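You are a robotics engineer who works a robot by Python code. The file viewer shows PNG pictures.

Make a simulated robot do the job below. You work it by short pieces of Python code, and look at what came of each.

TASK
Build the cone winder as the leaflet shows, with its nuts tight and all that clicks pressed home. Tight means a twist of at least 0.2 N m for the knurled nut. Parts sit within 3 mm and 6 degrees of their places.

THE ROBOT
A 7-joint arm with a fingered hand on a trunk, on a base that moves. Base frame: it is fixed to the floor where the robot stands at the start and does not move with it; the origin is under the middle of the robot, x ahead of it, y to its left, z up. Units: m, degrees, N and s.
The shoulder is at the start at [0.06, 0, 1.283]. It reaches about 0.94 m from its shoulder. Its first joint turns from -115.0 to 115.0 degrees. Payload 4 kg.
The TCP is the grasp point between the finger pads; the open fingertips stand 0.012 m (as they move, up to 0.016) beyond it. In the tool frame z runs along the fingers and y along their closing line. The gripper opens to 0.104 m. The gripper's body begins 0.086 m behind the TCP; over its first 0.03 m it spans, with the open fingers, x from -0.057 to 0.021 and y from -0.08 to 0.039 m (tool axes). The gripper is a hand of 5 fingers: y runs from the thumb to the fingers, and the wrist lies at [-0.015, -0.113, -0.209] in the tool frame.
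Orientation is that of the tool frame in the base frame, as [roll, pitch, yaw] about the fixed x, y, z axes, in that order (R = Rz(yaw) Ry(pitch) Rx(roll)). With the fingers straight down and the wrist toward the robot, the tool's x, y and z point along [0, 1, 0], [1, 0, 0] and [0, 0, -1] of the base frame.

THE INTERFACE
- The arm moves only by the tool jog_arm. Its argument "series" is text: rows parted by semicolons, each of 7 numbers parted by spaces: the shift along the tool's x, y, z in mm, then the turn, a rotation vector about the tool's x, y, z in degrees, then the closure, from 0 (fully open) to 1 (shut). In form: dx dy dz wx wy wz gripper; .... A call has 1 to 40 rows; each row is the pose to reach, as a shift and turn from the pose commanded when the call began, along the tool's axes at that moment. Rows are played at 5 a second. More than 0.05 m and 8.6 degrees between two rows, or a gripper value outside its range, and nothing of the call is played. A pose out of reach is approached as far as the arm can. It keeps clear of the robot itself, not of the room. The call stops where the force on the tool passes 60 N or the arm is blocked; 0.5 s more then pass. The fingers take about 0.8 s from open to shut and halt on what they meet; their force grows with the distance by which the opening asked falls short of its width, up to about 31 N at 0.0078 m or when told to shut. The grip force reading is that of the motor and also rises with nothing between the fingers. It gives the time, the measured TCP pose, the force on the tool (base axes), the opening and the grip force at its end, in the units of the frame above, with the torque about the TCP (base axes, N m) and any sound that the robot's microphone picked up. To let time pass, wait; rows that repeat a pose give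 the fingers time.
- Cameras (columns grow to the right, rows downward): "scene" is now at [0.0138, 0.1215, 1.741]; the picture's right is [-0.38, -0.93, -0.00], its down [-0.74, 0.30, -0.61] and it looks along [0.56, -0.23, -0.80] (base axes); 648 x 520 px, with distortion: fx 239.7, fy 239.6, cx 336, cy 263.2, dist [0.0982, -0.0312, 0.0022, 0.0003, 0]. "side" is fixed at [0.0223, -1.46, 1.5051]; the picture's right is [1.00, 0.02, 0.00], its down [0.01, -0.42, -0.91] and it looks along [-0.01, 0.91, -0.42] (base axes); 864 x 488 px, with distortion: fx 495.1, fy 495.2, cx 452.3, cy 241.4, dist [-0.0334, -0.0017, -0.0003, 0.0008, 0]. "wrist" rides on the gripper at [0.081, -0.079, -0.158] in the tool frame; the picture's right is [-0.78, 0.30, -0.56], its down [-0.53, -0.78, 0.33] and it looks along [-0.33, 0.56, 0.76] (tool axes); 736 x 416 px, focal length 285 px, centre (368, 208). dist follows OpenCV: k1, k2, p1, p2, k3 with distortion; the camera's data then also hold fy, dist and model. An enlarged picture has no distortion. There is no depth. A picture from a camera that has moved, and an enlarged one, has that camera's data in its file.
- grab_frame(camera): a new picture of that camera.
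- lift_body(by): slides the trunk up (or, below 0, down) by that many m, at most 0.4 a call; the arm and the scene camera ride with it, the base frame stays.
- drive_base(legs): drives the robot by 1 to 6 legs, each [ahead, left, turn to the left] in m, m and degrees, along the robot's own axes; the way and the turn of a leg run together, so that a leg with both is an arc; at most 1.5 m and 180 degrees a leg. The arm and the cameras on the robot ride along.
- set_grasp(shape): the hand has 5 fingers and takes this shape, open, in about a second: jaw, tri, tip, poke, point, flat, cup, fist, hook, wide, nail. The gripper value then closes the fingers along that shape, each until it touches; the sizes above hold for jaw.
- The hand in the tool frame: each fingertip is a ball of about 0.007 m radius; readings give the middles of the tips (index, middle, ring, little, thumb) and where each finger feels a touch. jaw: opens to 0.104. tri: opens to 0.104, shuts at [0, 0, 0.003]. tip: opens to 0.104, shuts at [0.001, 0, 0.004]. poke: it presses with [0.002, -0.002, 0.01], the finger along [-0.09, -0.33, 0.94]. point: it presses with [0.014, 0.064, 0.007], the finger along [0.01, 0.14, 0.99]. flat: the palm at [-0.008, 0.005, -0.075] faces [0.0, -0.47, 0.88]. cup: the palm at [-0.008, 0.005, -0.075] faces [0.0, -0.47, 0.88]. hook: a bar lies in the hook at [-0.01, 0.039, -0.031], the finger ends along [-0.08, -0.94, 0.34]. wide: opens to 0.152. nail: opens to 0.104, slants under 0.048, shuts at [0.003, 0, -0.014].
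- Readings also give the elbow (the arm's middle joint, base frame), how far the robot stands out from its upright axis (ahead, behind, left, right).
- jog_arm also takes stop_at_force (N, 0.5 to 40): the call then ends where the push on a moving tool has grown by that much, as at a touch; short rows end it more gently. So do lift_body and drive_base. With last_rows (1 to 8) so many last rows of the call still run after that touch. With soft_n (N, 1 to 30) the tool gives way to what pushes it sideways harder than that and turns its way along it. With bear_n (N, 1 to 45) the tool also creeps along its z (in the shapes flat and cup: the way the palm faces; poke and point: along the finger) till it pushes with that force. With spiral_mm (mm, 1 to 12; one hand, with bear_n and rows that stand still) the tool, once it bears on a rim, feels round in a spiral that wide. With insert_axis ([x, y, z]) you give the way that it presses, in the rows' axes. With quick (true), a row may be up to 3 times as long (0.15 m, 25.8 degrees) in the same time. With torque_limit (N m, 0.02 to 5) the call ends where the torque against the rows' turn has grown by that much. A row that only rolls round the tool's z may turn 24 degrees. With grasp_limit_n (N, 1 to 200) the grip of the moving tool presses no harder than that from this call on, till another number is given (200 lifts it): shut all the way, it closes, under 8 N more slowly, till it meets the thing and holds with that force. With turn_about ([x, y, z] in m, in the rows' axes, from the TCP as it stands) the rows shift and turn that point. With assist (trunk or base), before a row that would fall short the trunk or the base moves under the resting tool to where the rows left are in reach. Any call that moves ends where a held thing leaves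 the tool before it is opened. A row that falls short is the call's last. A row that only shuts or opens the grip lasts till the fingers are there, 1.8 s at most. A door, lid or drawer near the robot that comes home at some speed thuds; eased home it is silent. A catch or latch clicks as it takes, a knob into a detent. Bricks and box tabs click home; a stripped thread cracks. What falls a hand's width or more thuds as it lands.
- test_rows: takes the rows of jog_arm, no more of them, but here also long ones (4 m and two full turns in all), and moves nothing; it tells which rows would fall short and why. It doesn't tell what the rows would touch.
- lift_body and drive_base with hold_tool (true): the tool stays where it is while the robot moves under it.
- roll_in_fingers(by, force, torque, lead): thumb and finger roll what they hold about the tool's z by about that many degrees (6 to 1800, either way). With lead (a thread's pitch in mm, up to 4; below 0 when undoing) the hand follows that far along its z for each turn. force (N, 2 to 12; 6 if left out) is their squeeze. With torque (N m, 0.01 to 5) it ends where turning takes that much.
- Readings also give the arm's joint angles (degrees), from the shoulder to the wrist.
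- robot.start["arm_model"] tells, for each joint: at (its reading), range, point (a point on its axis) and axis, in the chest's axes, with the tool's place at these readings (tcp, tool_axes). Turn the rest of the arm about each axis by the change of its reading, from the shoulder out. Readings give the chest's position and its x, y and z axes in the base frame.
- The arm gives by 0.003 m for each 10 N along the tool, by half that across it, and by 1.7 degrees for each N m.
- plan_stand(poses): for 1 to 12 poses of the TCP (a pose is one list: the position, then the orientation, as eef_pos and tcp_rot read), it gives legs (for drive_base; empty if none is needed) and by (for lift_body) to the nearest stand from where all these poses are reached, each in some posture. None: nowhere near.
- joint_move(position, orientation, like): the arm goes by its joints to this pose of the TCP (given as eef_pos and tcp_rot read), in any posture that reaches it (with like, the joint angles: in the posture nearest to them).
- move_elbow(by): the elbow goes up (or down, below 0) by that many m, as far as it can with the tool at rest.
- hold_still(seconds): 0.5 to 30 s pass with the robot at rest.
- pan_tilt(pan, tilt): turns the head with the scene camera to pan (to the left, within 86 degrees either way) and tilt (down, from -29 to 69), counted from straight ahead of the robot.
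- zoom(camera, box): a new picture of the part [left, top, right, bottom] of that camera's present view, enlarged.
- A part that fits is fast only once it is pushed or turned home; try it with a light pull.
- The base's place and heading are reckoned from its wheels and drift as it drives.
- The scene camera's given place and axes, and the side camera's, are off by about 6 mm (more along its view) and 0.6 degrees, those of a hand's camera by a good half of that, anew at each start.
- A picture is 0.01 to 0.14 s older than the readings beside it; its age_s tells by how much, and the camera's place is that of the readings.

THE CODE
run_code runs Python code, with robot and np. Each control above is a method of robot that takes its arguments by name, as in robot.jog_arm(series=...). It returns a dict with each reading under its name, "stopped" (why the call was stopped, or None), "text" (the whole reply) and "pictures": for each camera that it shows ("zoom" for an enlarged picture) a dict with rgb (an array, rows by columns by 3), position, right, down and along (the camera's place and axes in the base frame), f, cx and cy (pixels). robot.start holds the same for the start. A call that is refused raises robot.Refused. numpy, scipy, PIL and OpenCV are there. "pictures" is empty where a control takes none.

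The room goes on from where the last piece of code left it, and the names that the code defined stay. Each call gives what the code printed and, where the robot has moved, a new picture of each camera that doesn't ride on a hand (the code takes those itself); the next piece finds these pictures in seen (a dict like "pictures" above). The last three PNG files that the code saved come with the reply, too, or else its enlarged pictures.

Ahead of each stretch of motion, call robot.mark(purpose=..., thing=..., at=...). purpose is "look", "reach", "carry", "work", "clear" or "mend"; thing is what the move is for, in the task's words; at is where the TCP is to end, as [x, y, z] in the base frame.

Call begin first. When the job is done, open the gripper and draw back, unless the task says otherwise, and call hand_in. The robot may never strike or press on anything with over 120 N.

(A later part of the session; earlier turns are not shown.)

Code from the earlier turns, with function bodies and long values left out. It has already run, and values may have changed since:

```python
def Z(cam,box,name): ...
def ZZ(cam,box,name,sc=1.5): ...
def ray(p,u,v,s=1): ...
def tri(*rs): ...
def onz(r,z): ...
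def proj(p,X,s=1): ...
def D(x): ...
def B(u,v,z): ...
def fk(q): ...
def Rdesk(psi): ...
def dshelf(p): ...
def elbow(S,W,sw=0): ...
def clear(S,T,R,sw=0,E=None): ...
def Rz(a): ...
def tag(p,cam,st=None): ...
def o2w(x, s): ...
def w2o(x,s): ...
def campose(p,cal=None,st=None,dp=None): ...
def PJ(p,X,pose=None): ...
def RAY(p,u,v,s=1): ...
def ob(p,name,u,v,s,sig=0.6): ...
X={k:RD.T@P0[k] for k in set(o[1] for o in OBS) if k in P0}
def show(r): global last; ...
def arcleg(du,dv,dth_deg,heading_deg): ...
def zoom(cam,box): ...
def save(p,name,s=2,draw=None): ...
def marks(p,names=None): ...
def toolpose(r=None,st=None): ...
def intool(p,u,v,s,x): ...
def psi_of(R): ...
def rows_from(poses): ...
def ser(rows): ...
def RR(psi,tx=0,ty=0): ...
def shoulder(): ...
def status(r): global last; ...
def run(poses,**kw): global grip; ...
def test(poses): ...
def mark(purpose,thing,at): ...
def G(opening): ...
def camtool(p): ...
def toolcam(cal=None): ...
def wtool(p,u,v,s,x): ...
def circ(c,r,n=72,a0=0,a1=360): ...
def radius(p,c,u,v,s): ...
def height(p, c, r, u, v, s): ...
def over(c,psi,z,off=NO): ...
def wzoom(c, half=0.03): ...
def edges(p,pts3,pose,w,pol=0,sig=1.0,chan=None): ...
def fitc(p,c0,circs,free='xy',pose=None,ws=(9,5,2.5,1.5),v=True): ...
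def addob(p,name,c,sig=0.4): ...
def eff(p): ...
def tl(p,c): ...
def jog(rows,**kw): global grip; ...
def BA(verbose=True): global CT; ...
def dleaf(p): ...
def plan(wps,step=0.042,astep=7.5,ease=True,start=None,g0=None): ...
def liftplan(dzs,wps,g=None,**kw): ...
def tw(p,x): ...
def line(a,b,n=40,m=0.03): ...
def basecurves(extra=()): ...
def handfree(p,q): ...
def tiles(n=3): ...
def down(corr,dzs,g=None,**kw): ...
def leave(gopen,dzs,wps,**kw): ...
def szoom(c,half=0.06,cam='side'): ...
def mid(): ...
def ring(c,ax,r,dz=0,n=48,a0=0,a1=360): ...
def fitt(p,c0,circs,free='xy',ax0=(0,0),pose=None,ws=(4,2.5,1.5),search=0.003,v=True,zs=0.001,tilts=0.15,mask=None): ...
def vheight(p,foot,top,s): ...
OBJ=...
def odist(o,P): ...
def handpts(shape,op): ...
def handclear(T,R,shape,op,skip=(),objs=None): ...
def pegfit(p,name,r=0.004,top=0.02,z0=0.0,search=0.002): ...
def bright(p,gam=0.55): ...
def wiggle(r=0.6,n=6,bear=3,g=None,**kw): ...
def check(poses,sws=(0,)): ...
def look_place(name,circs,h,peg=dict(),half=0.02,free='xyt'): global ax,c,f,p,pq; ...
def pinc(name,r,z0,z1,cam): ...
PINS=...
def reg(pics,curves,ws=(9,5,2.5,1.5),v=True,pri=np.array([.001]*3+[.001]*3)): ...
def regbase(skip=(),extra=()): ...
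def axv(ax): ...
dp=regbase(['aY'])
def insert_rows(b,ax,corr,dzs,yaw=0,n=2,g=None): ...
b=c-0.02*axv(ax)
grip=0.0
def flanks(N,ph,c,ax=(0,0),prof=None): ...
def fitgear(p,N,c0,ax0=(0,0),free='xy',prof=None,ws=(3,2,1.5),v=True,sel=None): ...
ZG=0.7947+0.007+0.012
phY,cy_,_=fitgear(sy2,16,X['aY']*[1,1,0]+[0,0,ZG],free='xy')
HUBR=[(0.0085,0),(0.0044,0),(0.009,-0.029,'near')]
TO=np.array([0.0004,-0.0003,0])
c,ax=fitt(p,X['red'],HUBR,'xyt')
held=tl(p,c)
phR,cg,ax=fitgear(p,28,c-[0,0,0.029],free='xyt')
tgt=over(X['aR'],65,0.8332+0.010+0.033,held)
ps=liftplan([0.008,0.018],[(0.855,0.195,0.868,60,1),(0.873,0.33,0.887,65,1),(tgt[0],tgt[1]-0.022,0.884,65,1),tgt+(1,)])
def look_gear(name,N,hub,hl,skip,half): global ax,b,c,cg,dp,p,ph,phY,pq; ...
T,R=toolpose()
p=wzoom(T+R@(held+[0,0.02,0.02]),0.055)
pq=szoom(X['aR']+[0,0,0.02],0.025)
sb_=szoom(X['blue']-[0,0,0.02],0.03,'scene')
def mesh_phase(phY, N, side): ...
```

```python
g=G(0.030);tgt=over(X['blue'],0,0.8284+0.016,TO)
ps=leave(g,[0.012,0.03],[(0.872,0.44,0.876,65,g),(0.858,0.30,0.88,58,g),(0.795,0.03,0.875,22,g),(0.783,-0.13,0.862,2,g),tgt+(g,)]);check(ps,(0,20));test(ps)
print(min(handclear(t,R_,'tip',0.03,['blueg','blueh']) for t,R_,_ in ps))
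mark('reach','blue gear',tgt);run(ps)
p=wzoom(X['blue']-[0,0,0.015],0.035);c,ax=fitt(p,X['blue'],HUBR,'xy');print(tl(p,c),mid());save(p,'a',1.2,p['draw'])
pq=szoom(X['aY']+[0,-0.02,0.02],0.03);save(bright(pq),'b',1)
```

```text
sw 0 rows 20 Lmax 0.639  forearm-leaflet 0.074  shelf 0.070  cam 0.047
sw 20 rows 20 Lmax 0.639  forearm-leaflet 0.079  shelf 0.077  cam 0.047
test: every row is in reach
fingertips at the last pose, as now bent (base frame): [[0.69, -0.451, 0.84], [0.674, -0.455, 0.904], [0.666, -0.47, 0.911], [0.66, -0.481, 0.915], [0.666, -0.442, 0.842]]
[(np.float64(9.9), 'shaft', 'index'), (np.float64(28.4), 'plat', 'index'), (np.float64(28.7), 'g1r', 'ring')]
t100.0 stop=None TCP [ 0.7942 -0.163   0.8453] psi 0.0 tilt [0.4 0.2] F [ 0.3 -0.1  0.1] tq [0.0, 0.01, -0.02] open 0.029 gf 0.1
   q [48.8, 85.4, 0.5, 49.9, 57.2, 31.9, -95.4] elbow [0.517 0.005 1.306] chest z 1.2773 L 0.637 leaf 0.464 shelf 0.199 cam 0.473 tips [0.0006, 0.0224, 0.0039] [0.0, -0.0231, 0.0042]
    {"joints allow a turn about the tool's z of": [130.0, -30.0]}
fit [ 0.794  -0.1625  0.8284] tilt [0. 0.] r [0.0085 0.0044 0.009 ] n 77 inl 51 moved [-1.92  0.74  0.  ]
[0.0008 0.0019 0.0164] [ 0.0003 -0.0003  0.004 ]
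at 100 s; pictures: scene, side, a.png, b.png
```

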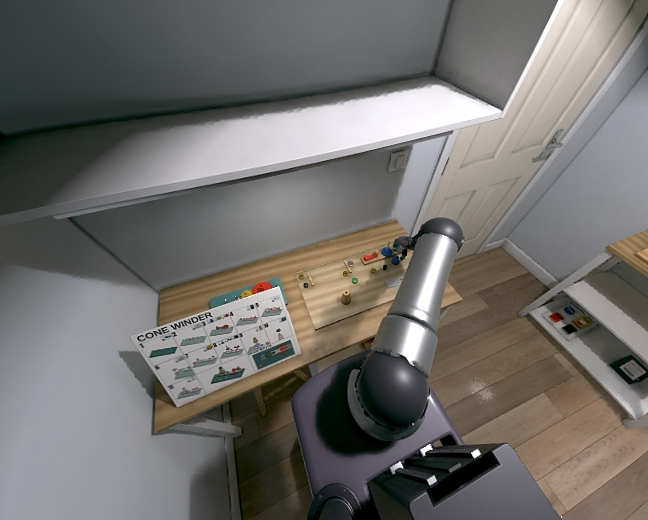

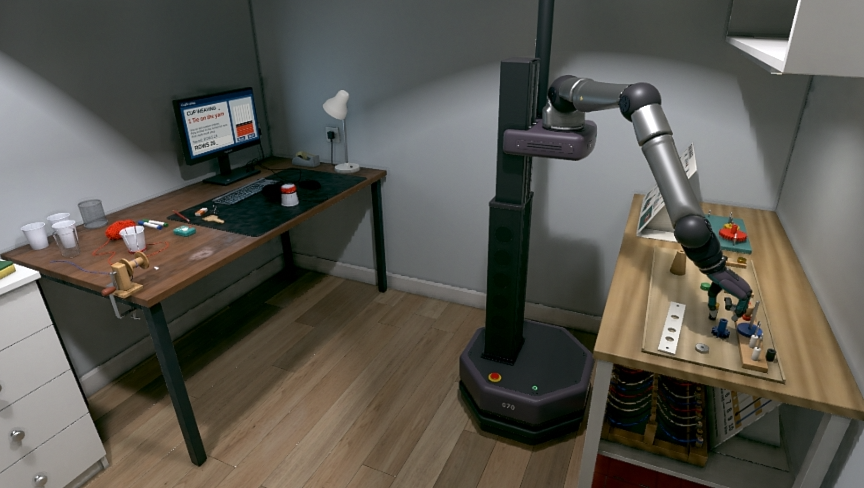

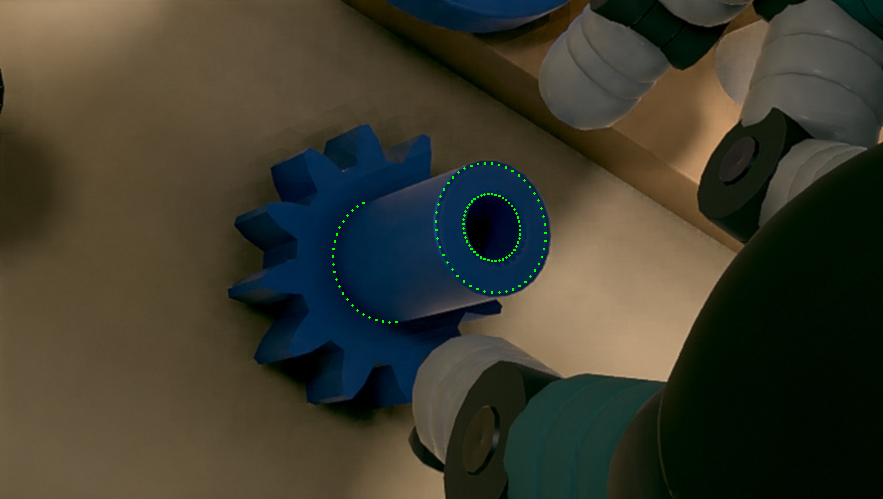

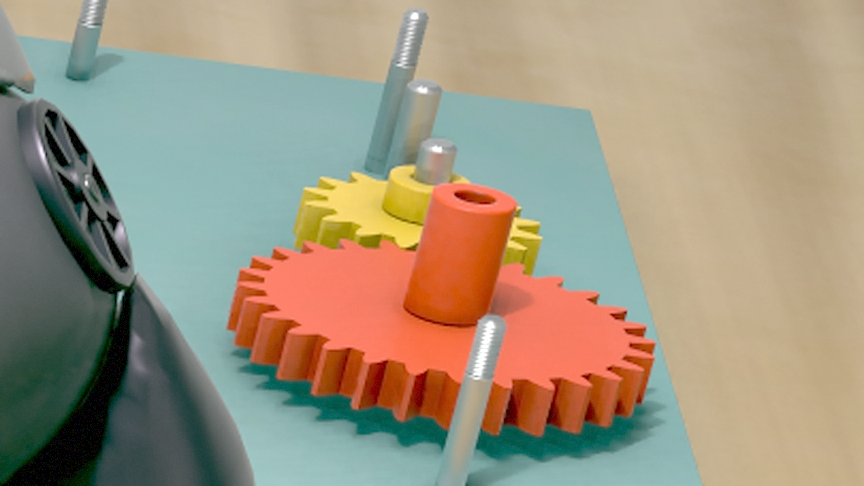

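```python
d=(tl(p,c)-TO)*1000
jog([[d[0],d[1],z,0,0,0,grip] for z in (7,17,24)])
jog([[0,0,0,0,0,0,1]],grasp_limit_n=10)
p=wzoom(X['blue']-[0,0,0.015],0.035);c,ax=fitt(p,X['blue'],HUBR,'xyt');held=tl(p,c);print(held,eff(p)[0])
phB,cg,ax=fitgear(p,12,c-[0,0,0.029],free='xy');save(bright(p),'a',1,p['draw'])
psi0=psi_of(toolpose()[1]);psiP=psi0+((mesh_phase(7.45,12,1)-phB-(62-psi0)+15)%30-15)+(62-psi0);print(psi0,psiP)
```

```text
t101.1 stop=None TCP [ 0.7972 -0.162   0.8201] psi 0.0 tilt [0.4 0.2] F [ 0.5  0.3 -0.3] tq [-0.02, 0.01, 0.02] open 0.029 gf 0.1
   q [48.7, 89.5, 0.7, 45.7, 56.8, 31.7, -95.0] elbow [0.516 0.005 1.279] chest z 1.2773 L 0.647 leaf 0.453 shelf 0.214 cam 0.472 tips [0.0006, 0.0224, 0.0039] [0.0, -0.0231, 0.0042]
    {"joints allow a turn about the tool's z of": [120.0, -30.0]}
t102.8 stop=None TCP [ 0.7973 -0.162   0.8202] psi 0.0 tilt [0.4 0.2] F [ 0.3 -0.3 -1.3] tq [0.0, -0.03, 0.04] open 0.0123 gf 4.3
   q [48.7, 89.5, 0.7, 45.8, 56.8, 31.7, -95.1] elbow [0.516 0.005 1.279] chest z 1.2773 L 0.647 leaf 0.453 shelf 0.214 cam 0.472 tips [0.0013, 0.0131, 0.0049] [0.0002, -0.0143, 0.0034]
    {'mean force': [-0.35, 0.02, -0.03], 'touch': [[0.001, 0.0094, 0.0043], None, None, None, [-0.0009, -0.0079, 0.003]], "joints allow a turn about the tool's z of": [120.0, -30.0]}
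fit [ 0.7971 -0.1639  0.8284] tilt [-0.2  1.7] r [0.0085 0.0044 0.009 ] n 80 inl 63 moved [ 1.13 -0.59  0.  ]
[ 0.0002  0.0005 -0.0086] [ 0.7965 -0.1641  0.8199]
gear 12 phase 15.42 [ 0.7963 -0.1639  0.7994] tilt [0. 0.] n 87 inl 75 [2.6 1.8 0.4]
0.005418637767585353 48.72123046568814
at 103 s; pictures: scene, side, a.png
```

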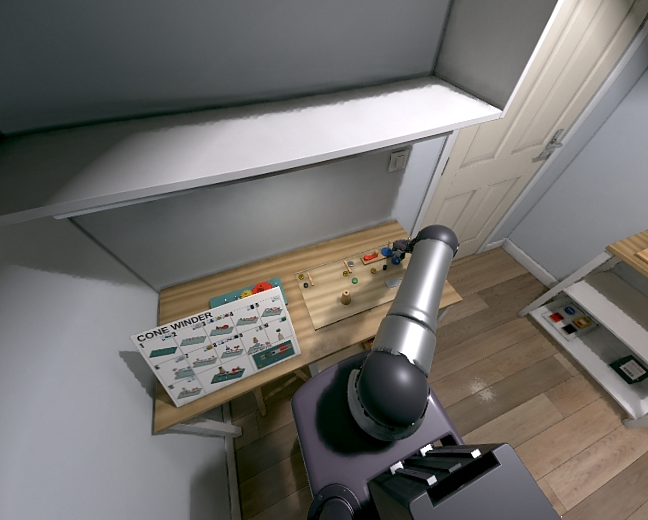

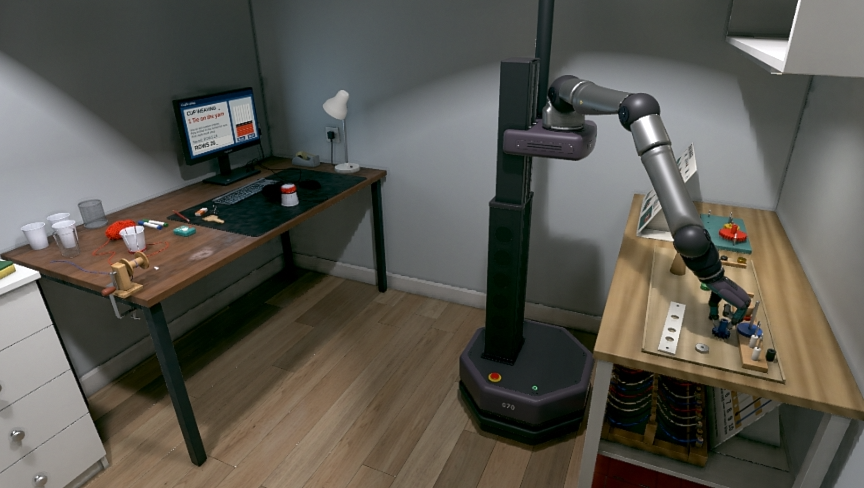

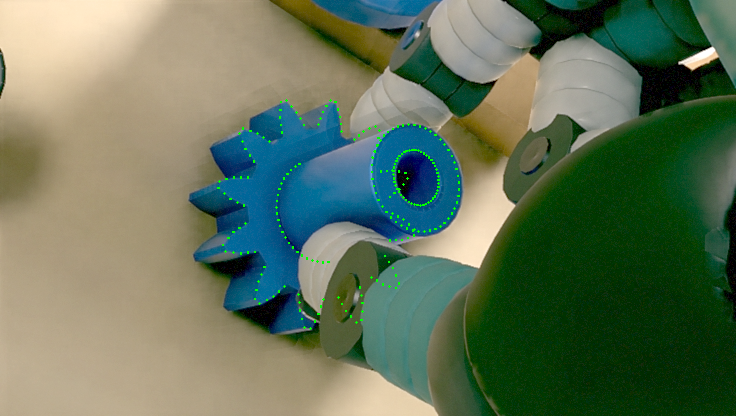

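```python
for k in('blueg','blueh'): del OBJ[k]
tgt=over(X['aB'],psiP,0.8332+0.010+0.0325,held)
ps=liftplan([0.008,0.018],[(0.79,-0.14,0.868,3,1),(0.805,0.03,0.885,22,1),(0.872,0.34,0.892,52,1),(tgt[0],tgt[1]-0.03,0.888,50,1),tgt+(1,)]);check(ps,(0,25));test(ps)
print(clear(shoulder(),np.array(tgt[:3])-[0,0,0.042],Rdesk(psiP),20))
print(min(handclear(t,R_,'tip',0.018) for t,R_,_ in ps))
mark('carry','blue gear',tgt);run(ps)
look_gear('aB',12,HUBR,0.029,['aR','aY','aB'],0.035)
```

```text
sw 0 rows 22 Lmax 0.644  forearm-leaflet 0.065  shelf 0.068  cam 0.040
sw 25 rows 22 Lmax 0.644  forearm-leaflet 0.066  shelf 0.075  cam 0.040
test: every row is in reach
fingertips at the last pose, as now bent (base frame): [[1.038, 0.219, 0.869], [1.027, 0.203, 0.927], [1.031, 0.187, 0.935], [1.035, 0.177, 0.941], [1.013, 0.206, 0.87]]
(np.float64(0.6143256290452914), np.float64(0.04197022054240488), np.float64(0.10856391255134833), np.float64(0.055888866759189804))
[(np.float64(9.4), 'shaft', 'index'), (np.float64(18.2), 'plat', 'index'), (np.float64(24.8), 'rack', 'index')]
t108.7 stop=None TCP [0.8738 0.5794 0.8741] psi 48.5 tilt [-0.1 -0.3] F [-0.3  0.3  0. ] tq [0.01, -0.02, -0.02] open 0.0124 gf 4.2
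   q [-17.7, 78.0, 8.4, 63.0, 57.0, 11.8, -85.1] elbow [0.613 0.371 1.352] chest z 1.2809 L 0.597 leaf 0.063 shelf 0.092 cam 0.039 tips [0.0008, 0.0144, 0.0036] [0.0002, -0.0143, 0.0034]
    {'touch': [[0.0008, 0.0091, 0.0049], None, None, None, [-0.0013, -0.0085, 0.0027]], "joints allow a turn about the tool's z of": [30.0, -60.0]}
reg dp [-0.7   2.29 -0.09] [-0.012  0.    -0.131] n 158 inl 143 med 0.30
fit [0.8757 0.578  0.8807] tilt [ 0.4 -1. ] r [0.0085 0.0044 0.009 ] n 100 inl 79 moved [ 0.67 -0.44  0.  ]
held [-0.0006  0.0007 -0.0086]
gear 12 phase 3.69 [0.8748 0.578  0.8517] tilt [-0.1  1. ] n 74 inl 66 [2.6 1.8 0.4]
bottom err mm [ 0.0948 -2.308   6.4887] axis from hub [1.6992 0.0523]
gear 16 phase 8.51 [0.8744 0.5386 0.8137] tilt [0. 0.] n 139 inl 129 [2.6 1.8 0.4]
at 109 s; pictures: scene, side, a.png, b.png, c.png
```

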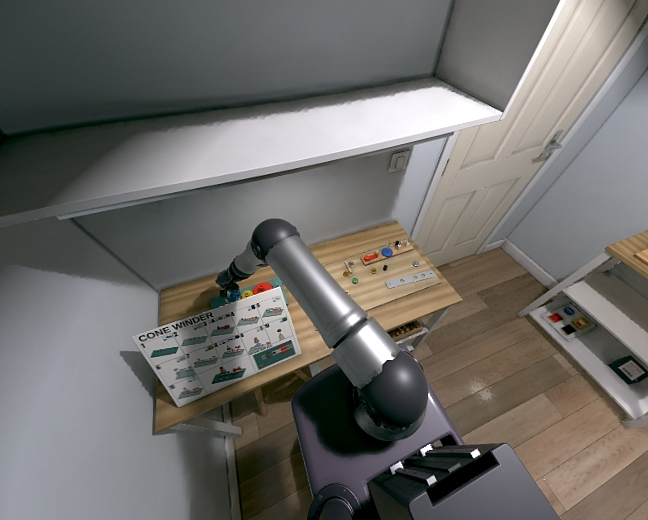

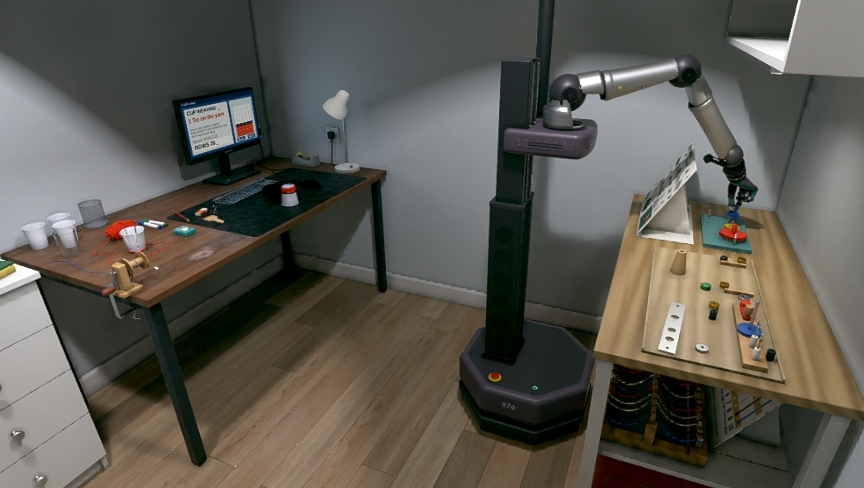

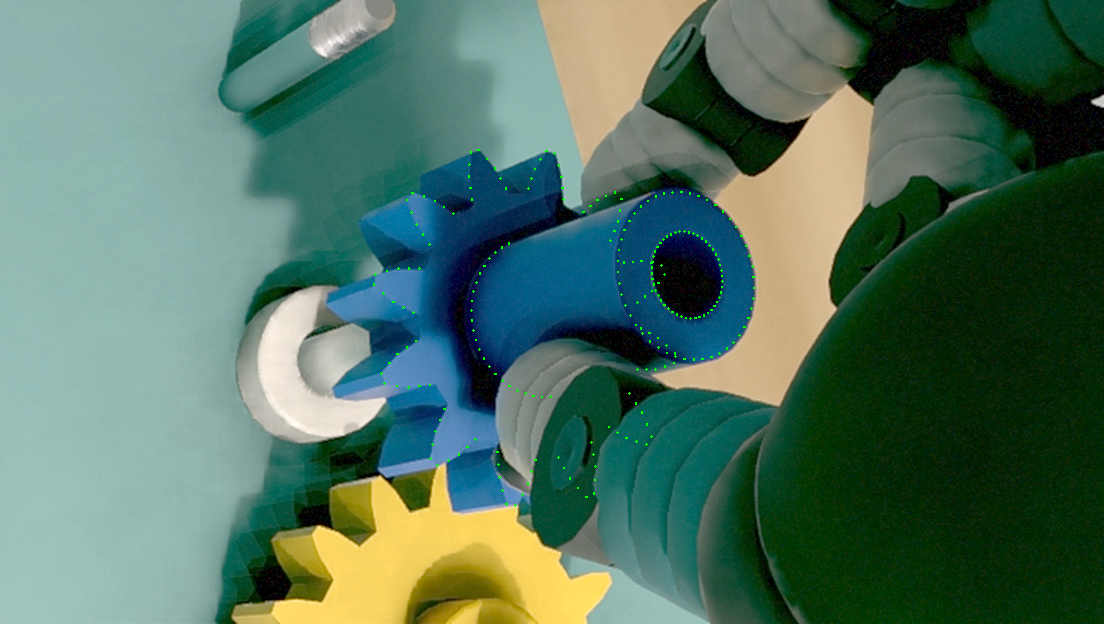

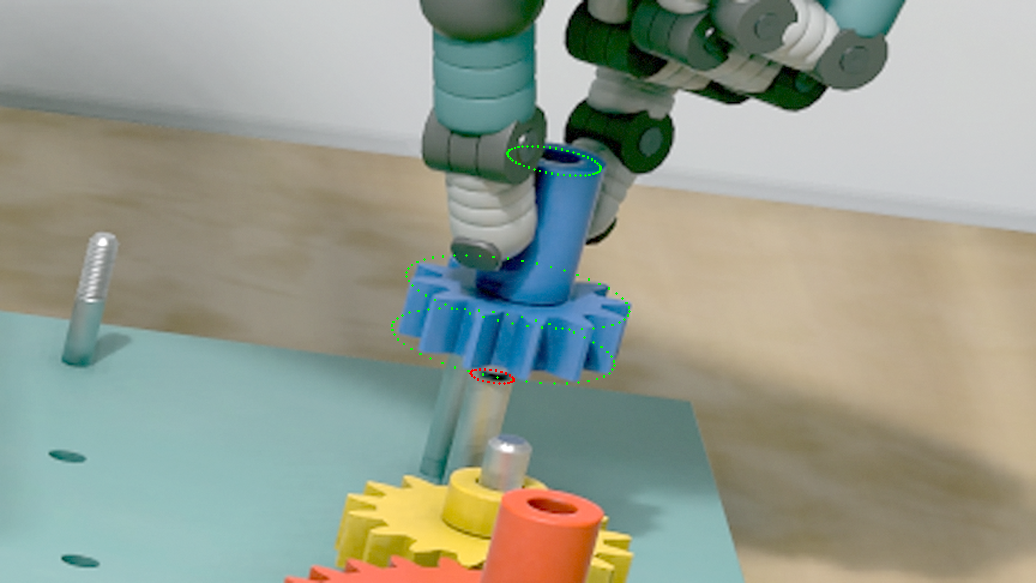

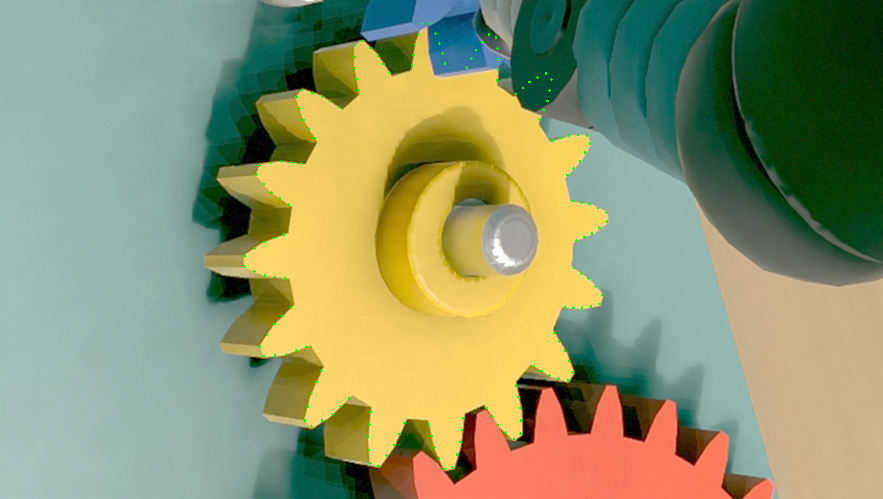

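```python
ax=np.radians([0,1.6]);b=cg-0.012*axv(ax)
corr=(X['aBT']-b)[:2]-[0.0003,0];print(corr,mesh_phase(phY,12,1)-ph)
mark('carry','blue gear',(0.874,0.581,0.836))
r=jog(insert_rows(b,ax*0.6,corr,[1.5,3.5,5.5,7.5,10,13,17,21,24,26,28,31,34,36.5],yaw=mesh_phase(phY,12,1)-ph),stop_at_force=6)
T,R=toolpose();p=wzoom(T+R@(held+[0,-0.01,0.025]),0.045);save(bright(p),'a',1.2)
pq=szoom(X['aB']+[0,0,0.02],0.025);save(bright(pq),'b',1)
```

```text
[-0.0003  0.0023] -0.9679718572091964
t111.9 stop=None TCP [0.8733 0.5812 0.8378] psi 47.7 tilt [-0.6 -1.1] F [-0.8 -0.1 -0.1] tq [0.0, 0.01, 0.0] open 0.0139 gf 4.7
   q [-15.8, 83.6, 13.3, 59.8, 56.3, 7.5, -88.8] elbow [0.621 0.36  1.321] chest z 1.2809 L 0.607 leaf 0.039 shelf 0.104 cam 0.051 tips [0.0008, 0.0144, 0.0036] [-0.0005, -0.0131, 0.0024]
    {'touch': [[0.0006, 0.0088, 0.0041], None, None, None, [0.0001, -0.0083, 0.0031]], "joints allow a turn about the tool's z of": [110.0, -50.0]}
at 112 s; pictures: scene, side, a.png, b.png
```

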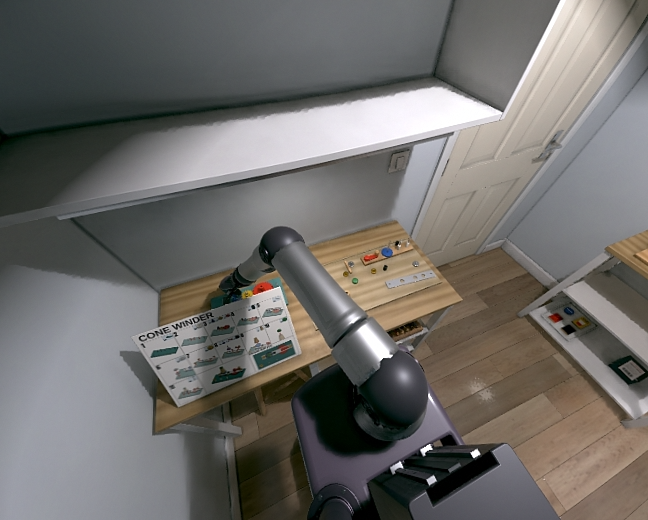

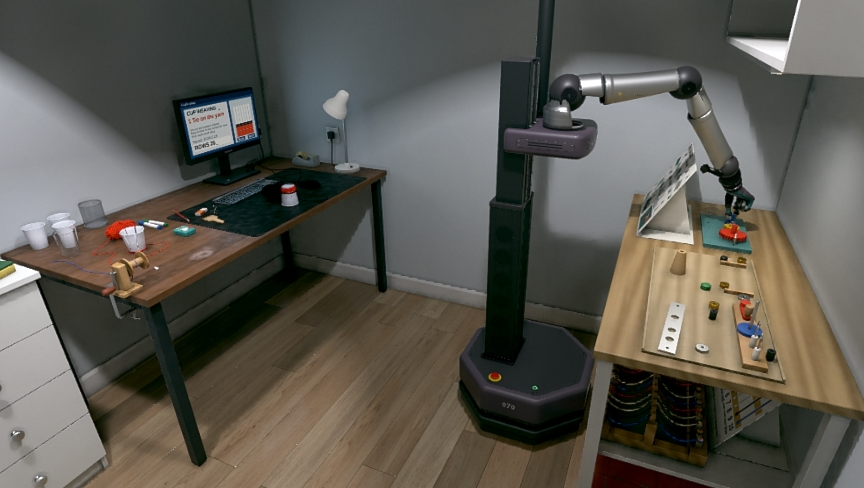

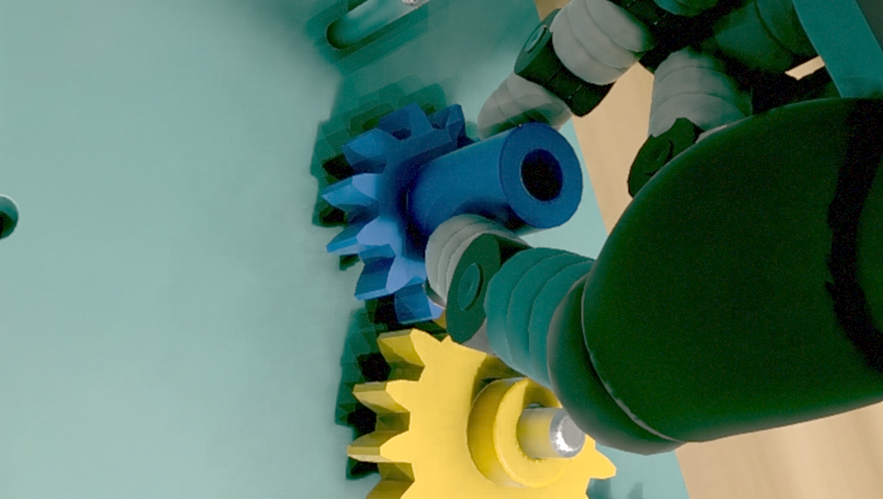

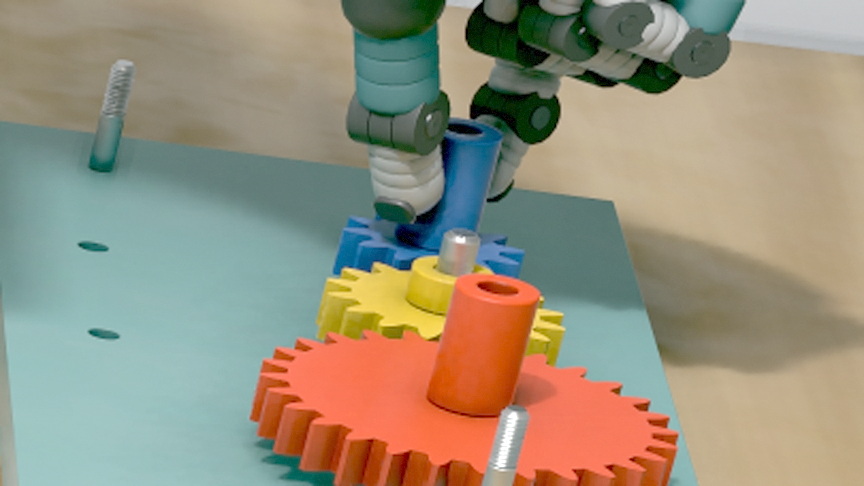

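```python
g=G(0.029);ZS=X['sp1'][2];print(X['sp1'],X['sp2'])
BOBJ={'hubB':('cyl',*X['aB'][:2],0.009,0.8425),'hubR':('cyl',*X['aR'][:2],0.009,0.8425),'gB':('cyl',*X['aB'][:2],0.0206,0.8137),'gR':('cyl',*X['aR'][:2],0.0446,0.8137),'gY':('cyl',*X['aY'][:2],0.0266,0.8137),
'pY':('cyl',*X['aY'][:2],0.004,0.8333),'sL':('cyl',*X['sL'][:2],0.003,0.838),'sR':('cyl',*X['sR'][:2],0.003,0.838),'ts':('cyl',*X['ts'][:2],0.003,0.8235)}
OBJ.update(BOBJ)
for psi in(10,20,30):
    t=over(X['sp1'],psi,ZS-0.005,TO)[:3];print(psi,handclear(t,Rdesk(psi),'tip',0.03,['sp1']),np.round(clear(shoulder(),np.array(t),Rdesk(psi))[0],3))
tgt=over(X['sp1'],20,ZS+0.018,TO)
ps=leave(g,[0.011,0.022],[(0.879,0.555,0.873,54,g),(0.874,0.36,0.876,56,g),(0.80,0.03,0.865,28,g),(0.781,-0.08,0.845,20,g),tgt+(g,)]);check(ps,(0,20));test(ps)
print(min(handclear(t,R_,'tip',0.03,['sp1','hubB','gB']) for t,R_,_ in ps))
mark('reach','black spacer',tgt);run(ps)
SP=[(0.0088,0),(0.0037,0),(0.0088,-0.023,'near')]
p=wzoom(X['sp1']-[0,0,0.01],0.03);c,ax=fitt(p,X['sp1'],SP,'xyr');print(tl(p,c),mid());save(bright(p),'a',1.2,p['draw'])
pq=szoom(X['aY']+[0,0,0.02],0.06,'scene');save(pq,'b',1.2)
```

```text
[ 0.7816 -0.0941  0.8105] [ 0.8962 -0.2287  0.8104]
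10 [(np.float64(15.5), 'crankk', 'index'), (np.float64(17.2), 'rack', 'index'), (np.float64(31.1), 'plat', 'ring')] 0.615
20 [(np.float64(18.7), 'rack', 'index'), (np.float64(19.7), 'crankk', 'index'), (np.float64(31.4), 'plat', 'ring')] 0.632
30 [(np.float64(21.0), 'rack', 'index'), (np.float64(25.9), 'crankk', 'index'), (np.float64(28.0), 'nut3', 'index')] 0.649
sw 0 rows 22 Lmax 0.622  forearm-leaflet 0.038  shelf 0.070  cam 0.040
sw 20 rows 22 Lmax 0.622  forearm-leaflet 0.039  shelf 0.076  cam 0.040
test: every row is in reach
fingertips at the last pose, as now bent (base frame): [[0.706, -0.38, 0.823], [0.69, -0.389, 0.883], [0.686, -0.405, 0.89], [0.685, -0.417, 0.896], [0.679, -0.379, 0.824]]
[(np.float64(13.2), 'gY', 'thumb'), (np.float64(13.4), 'sL', 'index'), (np.float64(18.2), 'pY', 'thumb')]
t118.2 stop=None TCP [ 0.7835 -0.0936  0.8284] psi 20.0 tilt [ 0.4 -0. ] F [-1.7  0.9 -0.4] tq [0.0, 0.0, -0.01] open 0.0291 gf 0.0
   q [48.6, 85.2, 4.5, 55.4, 53.5, 37.6, -111.8] elbow [0.518 0.008 1.309] chest z 1.2794 L 0.621 leaf 0.453 shelf 0.198 cam 0.438 tips [0.0011, 0.0218, 0.0043] [-0.0001, -0.022, 0.0026]
    {"joints allow a turn about the tool's z of": [170.0, -40.0]}
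fit [ 0.7808 -0.0944  0.8105] tilt [0. 0.] r [0.0087 0.0036 0.0093] n 106 inl 87 moved [-0.76 -0.31  0.  ]
[ 0.0008 -0.0012  0.0176] [ 0.0005 -0.0001  0.0034]
at 118 s; pictures: scene, side, a.png, b.png
```

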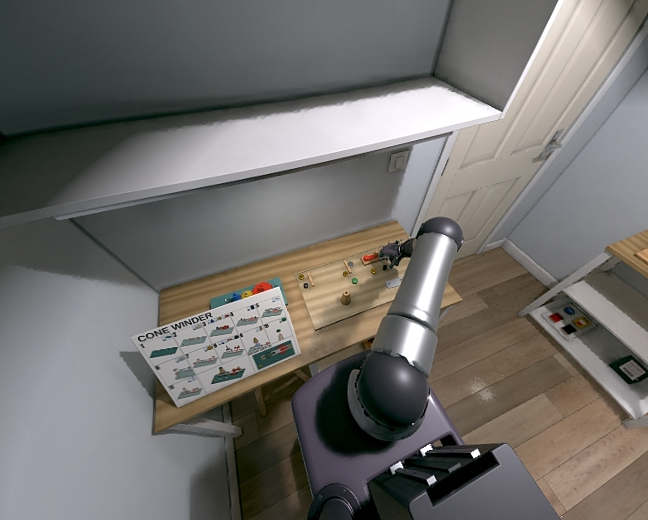

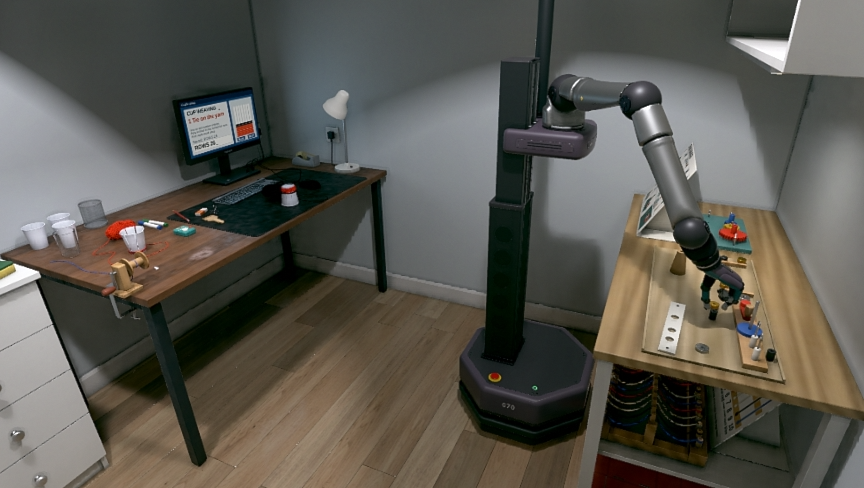

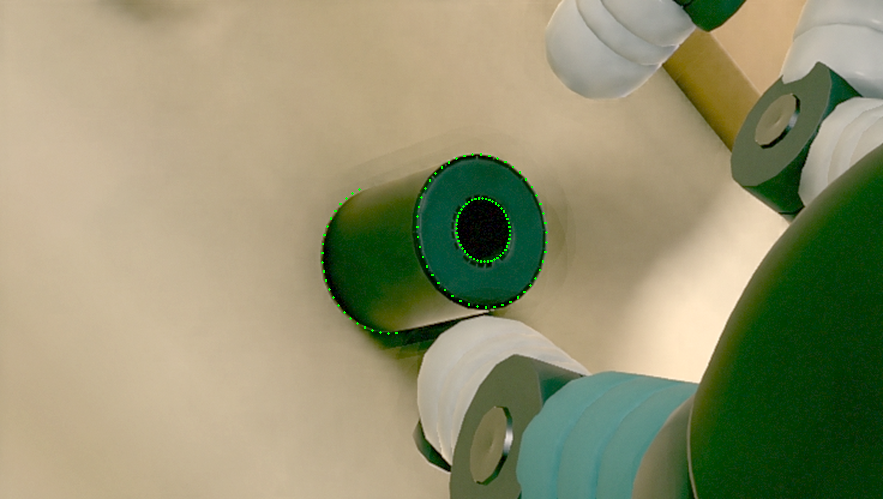

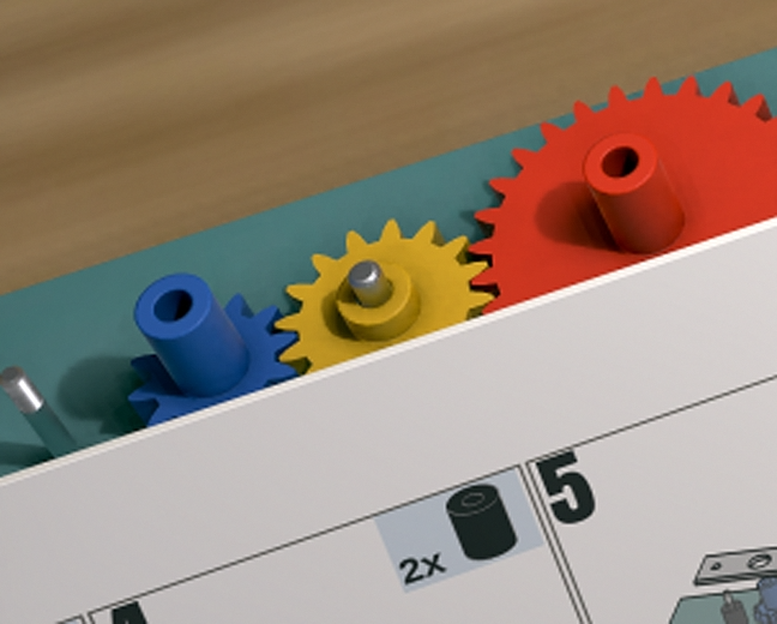

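```python
SP=[(0.0087,0),(0.0036,0),(0.0092,-0.023,'near')]
d=(tl(p,c)-TO)*1000
jog([[d[0],d[1],z,0,0,0,grip] for z in (7,16,21.5)])
jog([[0,0,0,0,0,0,1]],grasp_limit_n=10)
p=wzoom(X['sp1']-[0,0,0.01],0.03);c,ax=fitt(p,X['sp1'],SP,'xyt');held=tl(p,c);print(held,eff(p)[0]);save(bright(p),'c',1,p['draw'])
del OBJ['sp1']
tgt=over(X['sL'],58,0.838+0.010+0.023+held[2],held)
ps=liftplan([0.008,0.018],[(0.785,-0.07,0.85,22,1),(0.81,0.06,0.872,32,1),(0.875,0.36,0.884,58,1),(tgt[0],tgt[1]-0.03,0.88,58,1),tgt+(1,)]);check(ps,(0,25))
print(min(handclear(t,R_,'tip',0.018) for t,R_,_ in ps))
mark('carry','black spacer',tgt);run(ps)
def look_part(name,circs,skip=(),half=0.028,extra=(),top=None,sidecirc=None,free='xyt',peg=None):
    global p,pq,c,ax,b,dp
    T,R=toolpose();dp=regbase(skip,extra)
    p=wzoom(T+R@(held+[0,0,0.02]),half);p['dp']=dp
    c,ax=fitt(p,tw(p,held),circs,free);print('held',tl(p,c))
    hh=-min(k[1] for k in circs);b=c-hh*axv(ax);top=X[name+'T'] if top is None else top
    print('bottom err mm',(b-top)*1000)
    if peg: print('peg seen off',(pegfit(p,name,**peg)-X[name])*1000)
    save(bright(p),'a',1.2,p['draw'])
    pq=szoom(b,0.025)
    save(bright(pq),'b',1.2,[(PJ(pq,ring(c,ax,k[0],k[1])),(0,255,0)) for k in (sidecirc or (circs[0],circs[-1]))]+[(PJ(pq,circ(top-[0,0,0.001],0.003,16)),(255,0,0))])
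PINS={k:v for k,v in PINS.items() if k in('ts','sL','sR')}
look_part('sL',SP,peg=dict(r=0.003,top=0.022))
```

```text
t119.2 stop=None TCP [ 0.782  -0.0922  0.8066] psi 20.1 tilt [0.3 0.1] F [-0.6 -0.1  0.1] tq [0.03, 0.02, -0.01] open 0.0291 gf 0.0
   q [48.8, 88.7, 4.8, 52.3, 53.3, 37.5, -112.3] elbow [0.515 0.004 1.288] chest z 1.2794 L 0.628 leaf 0.449 shelf 0.211 cam 0.437 tips [0.0011, 0.0218, 0.0043] [-0.0001, -0.022, 0.0026]
    {"joints allow a turn about the tool's z of": [140.0, -30.0]}
t120.9 stop=None TCP [ 0.7819 -0.0921  0.8065] psi 20.1 tilt [0.3 0. ] F [1.3 0.1 0.2] tq [-0.04, -0.05, 0.02] open 0.0137 gf 10.4
   q [48.8, 88.7, 4.8, 52.3, 53.3, 37.4, -112.3] elbow [0.515 0.004 1.288] chest z 1.2794 L 0.628 leaf 0.449 shelf 0.211 cam 0.436 tips [0.0009, 0.0111, 0.0034] [0.0, -0.0154, 0.0032]
    {'mean force': [0.07, 0.16, -0.19], 'touch': [[0.0004, 0.0078, 0.0041], None, None, None, [-0.0009, -0.0096, 0.0025]], "joints allow a turn about the tool's z of": [140.0, -30.0]}
fit [ 0.7807 -0.0939  0.8105] tilt [-0.5  1.4] r [0.0087 0.0036 0.0092] n 97 inl 81 moved [-0.89  0.16  0.  ]
[ 0.0004 -0.0011 -0.005 ] [ 0.7819 -0.0939  0.8055]
sw 0 rows 21 Lmax 0.631  forearm-leaflet 0.068  shelf 0.069  cam 0.045
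sw 25 rows 21 Lmax 0.631  forearm-leaflet 0.070  shelf 0.078  cam 0.045
[(np.float64(19.5), 'hubB', 'thumb'), (np.float64(20.1), 'sL', 'thumb'), (np.float64(41.8), 'gB', 'thumb')]
t125.7 stop=None TCP [0.8762 0.622  0.8681] psi 57.7 tilt [-0.1 -0.1] F [-0.6  0.2 -0.4] tq [0.01, 0.02, 0.02] open 0.0136 gf 9.8
   q [-22.2, 82.3, 5.0, 53.1, 50.7, 20.7, -80.4] elbow [0.606 0.399 1.326] chest z 1.2799 L 0.628 leaf 0.070 shelf 0.110 cam 0.045 tips [0.0009, 0.0111, 0.0034] [0.0006, -0.0154, 0.0032]
    {'touch': [[0.0008, 0.0065, 0.0037], None, None, None, [-0.0001, -0.0096, 0.003]], "joints allow a turn about the tool's z of": [40.0, -40.0]}
reg dp [-1.59  0.21  0.41] [-0.011 -0.014 -0.443] n 120 inl 111 med 0.25
fit [0.875  0.6198 0.8707] tilt [-1.5 -0.2] r [0.0087 0.0036 0.0092] n 57 inl 48 moved [-0.36  0.55  0.  ]
held [ 0.001  -0.0008 -0.005 ]
bottom err mm [ 0.0895 -1.2368  9.7112]
fit [0.8743 0.6202 0.7949] tilt [0. 0.] r [0.003 0.003 0.003] n 55 inl 53 moved [-0.75 -0.27  0.  ]
peg seen off [-0.7542 -0.2664  0.    ]
at 126 s; pictures: scene, side, c.png, a.png, b.png
```

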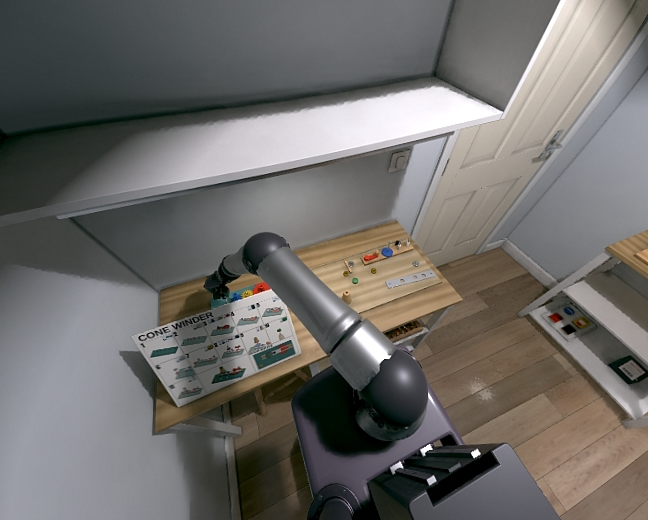

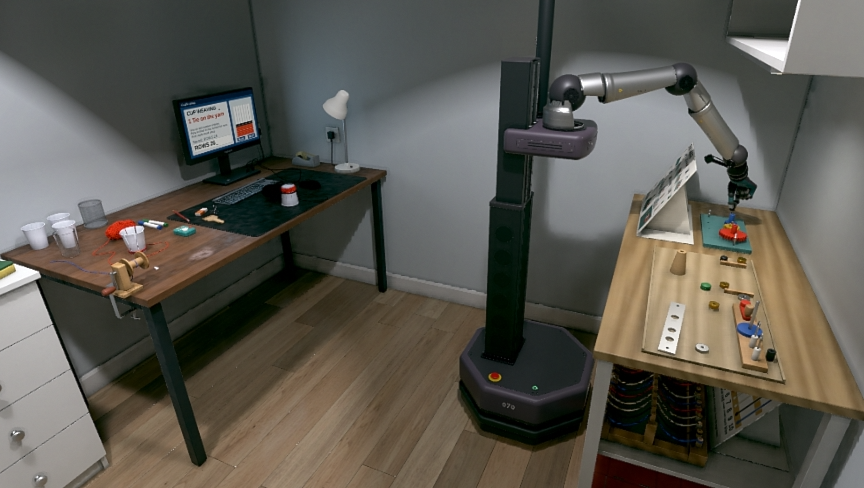

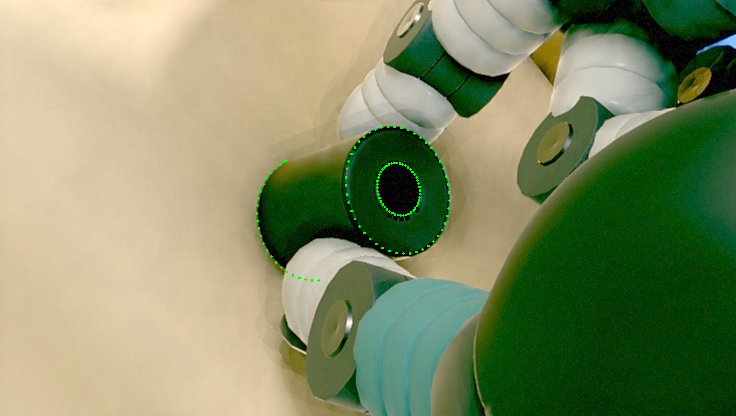

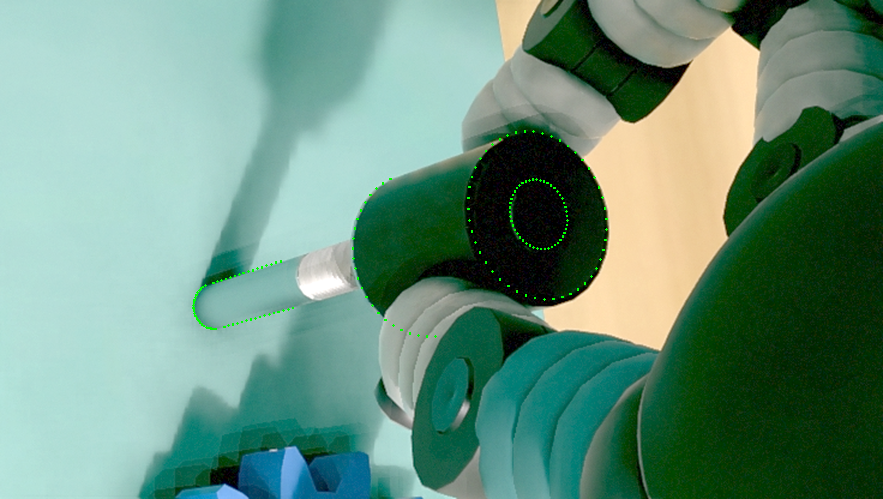

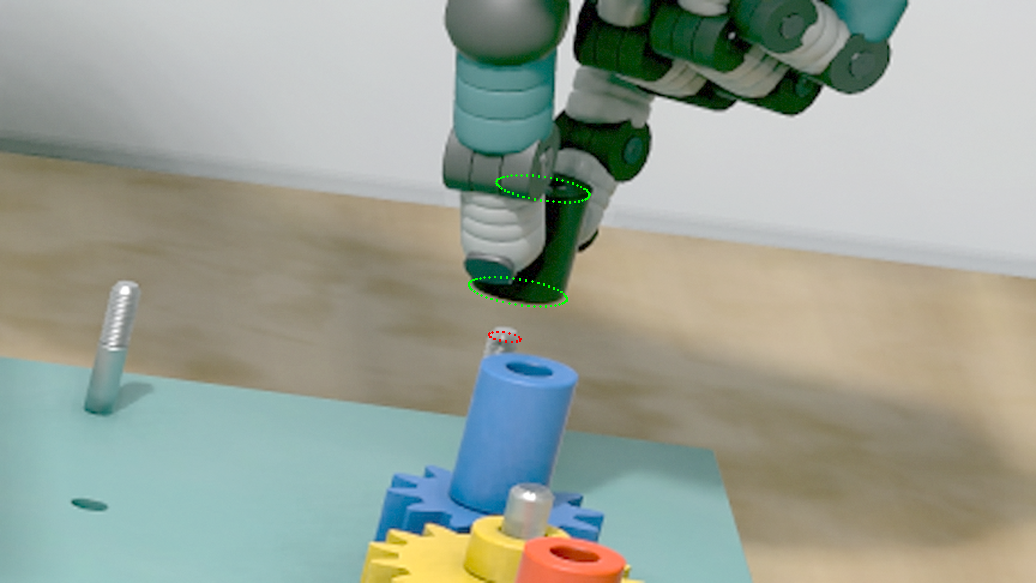

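```python
mark('carry','black spacer',(0.876,0.623,0.831))
r=jog(insert_rows(b,(0,0),(-0.0004,0.0012),[3,6,8.5,10.5,13,16,20,25,30,34,37]),stop_at_force=6)
T,R=toolpose();p=wzoom(T+R@(held+[0,-0.01,0.015]),0.035);save(bright(p),'a',1.2)
s2_=szoom(X['sp2'],0.04,'side');save(s2_,'b',1.2,marks(s2_))
```

```text
t128.3 stop=None TCP [0.8767 0.6216 0.8301] psi 57.7 tilt [-0.1 -0.1] F [-1.2 -2.   0.7] tq [-0.01, -0.03, -0.03] open 0.014 gf 10.3
   q [-22.1, 88.1, 5.8, 47.8, 50.1, 20.3, -81.0] elbow [0.609 0.399 1.292] chest z 1.2799 L 0.642 leaf 0.046 shelf 0.131 cam 0.062 tips [0.0004, 0.0117, 0.0047] [0.0004, -0.015, 0.0025]
    {'touch': [[0.0005, 0.0077, 0.0039], None, None, None, [0.0, -0.0085, 0.002]], "joints allow a turn about the tool's z of": [40.0, -30.0]}
at 128 s; pictures: scene, side, a.png, b.png
```

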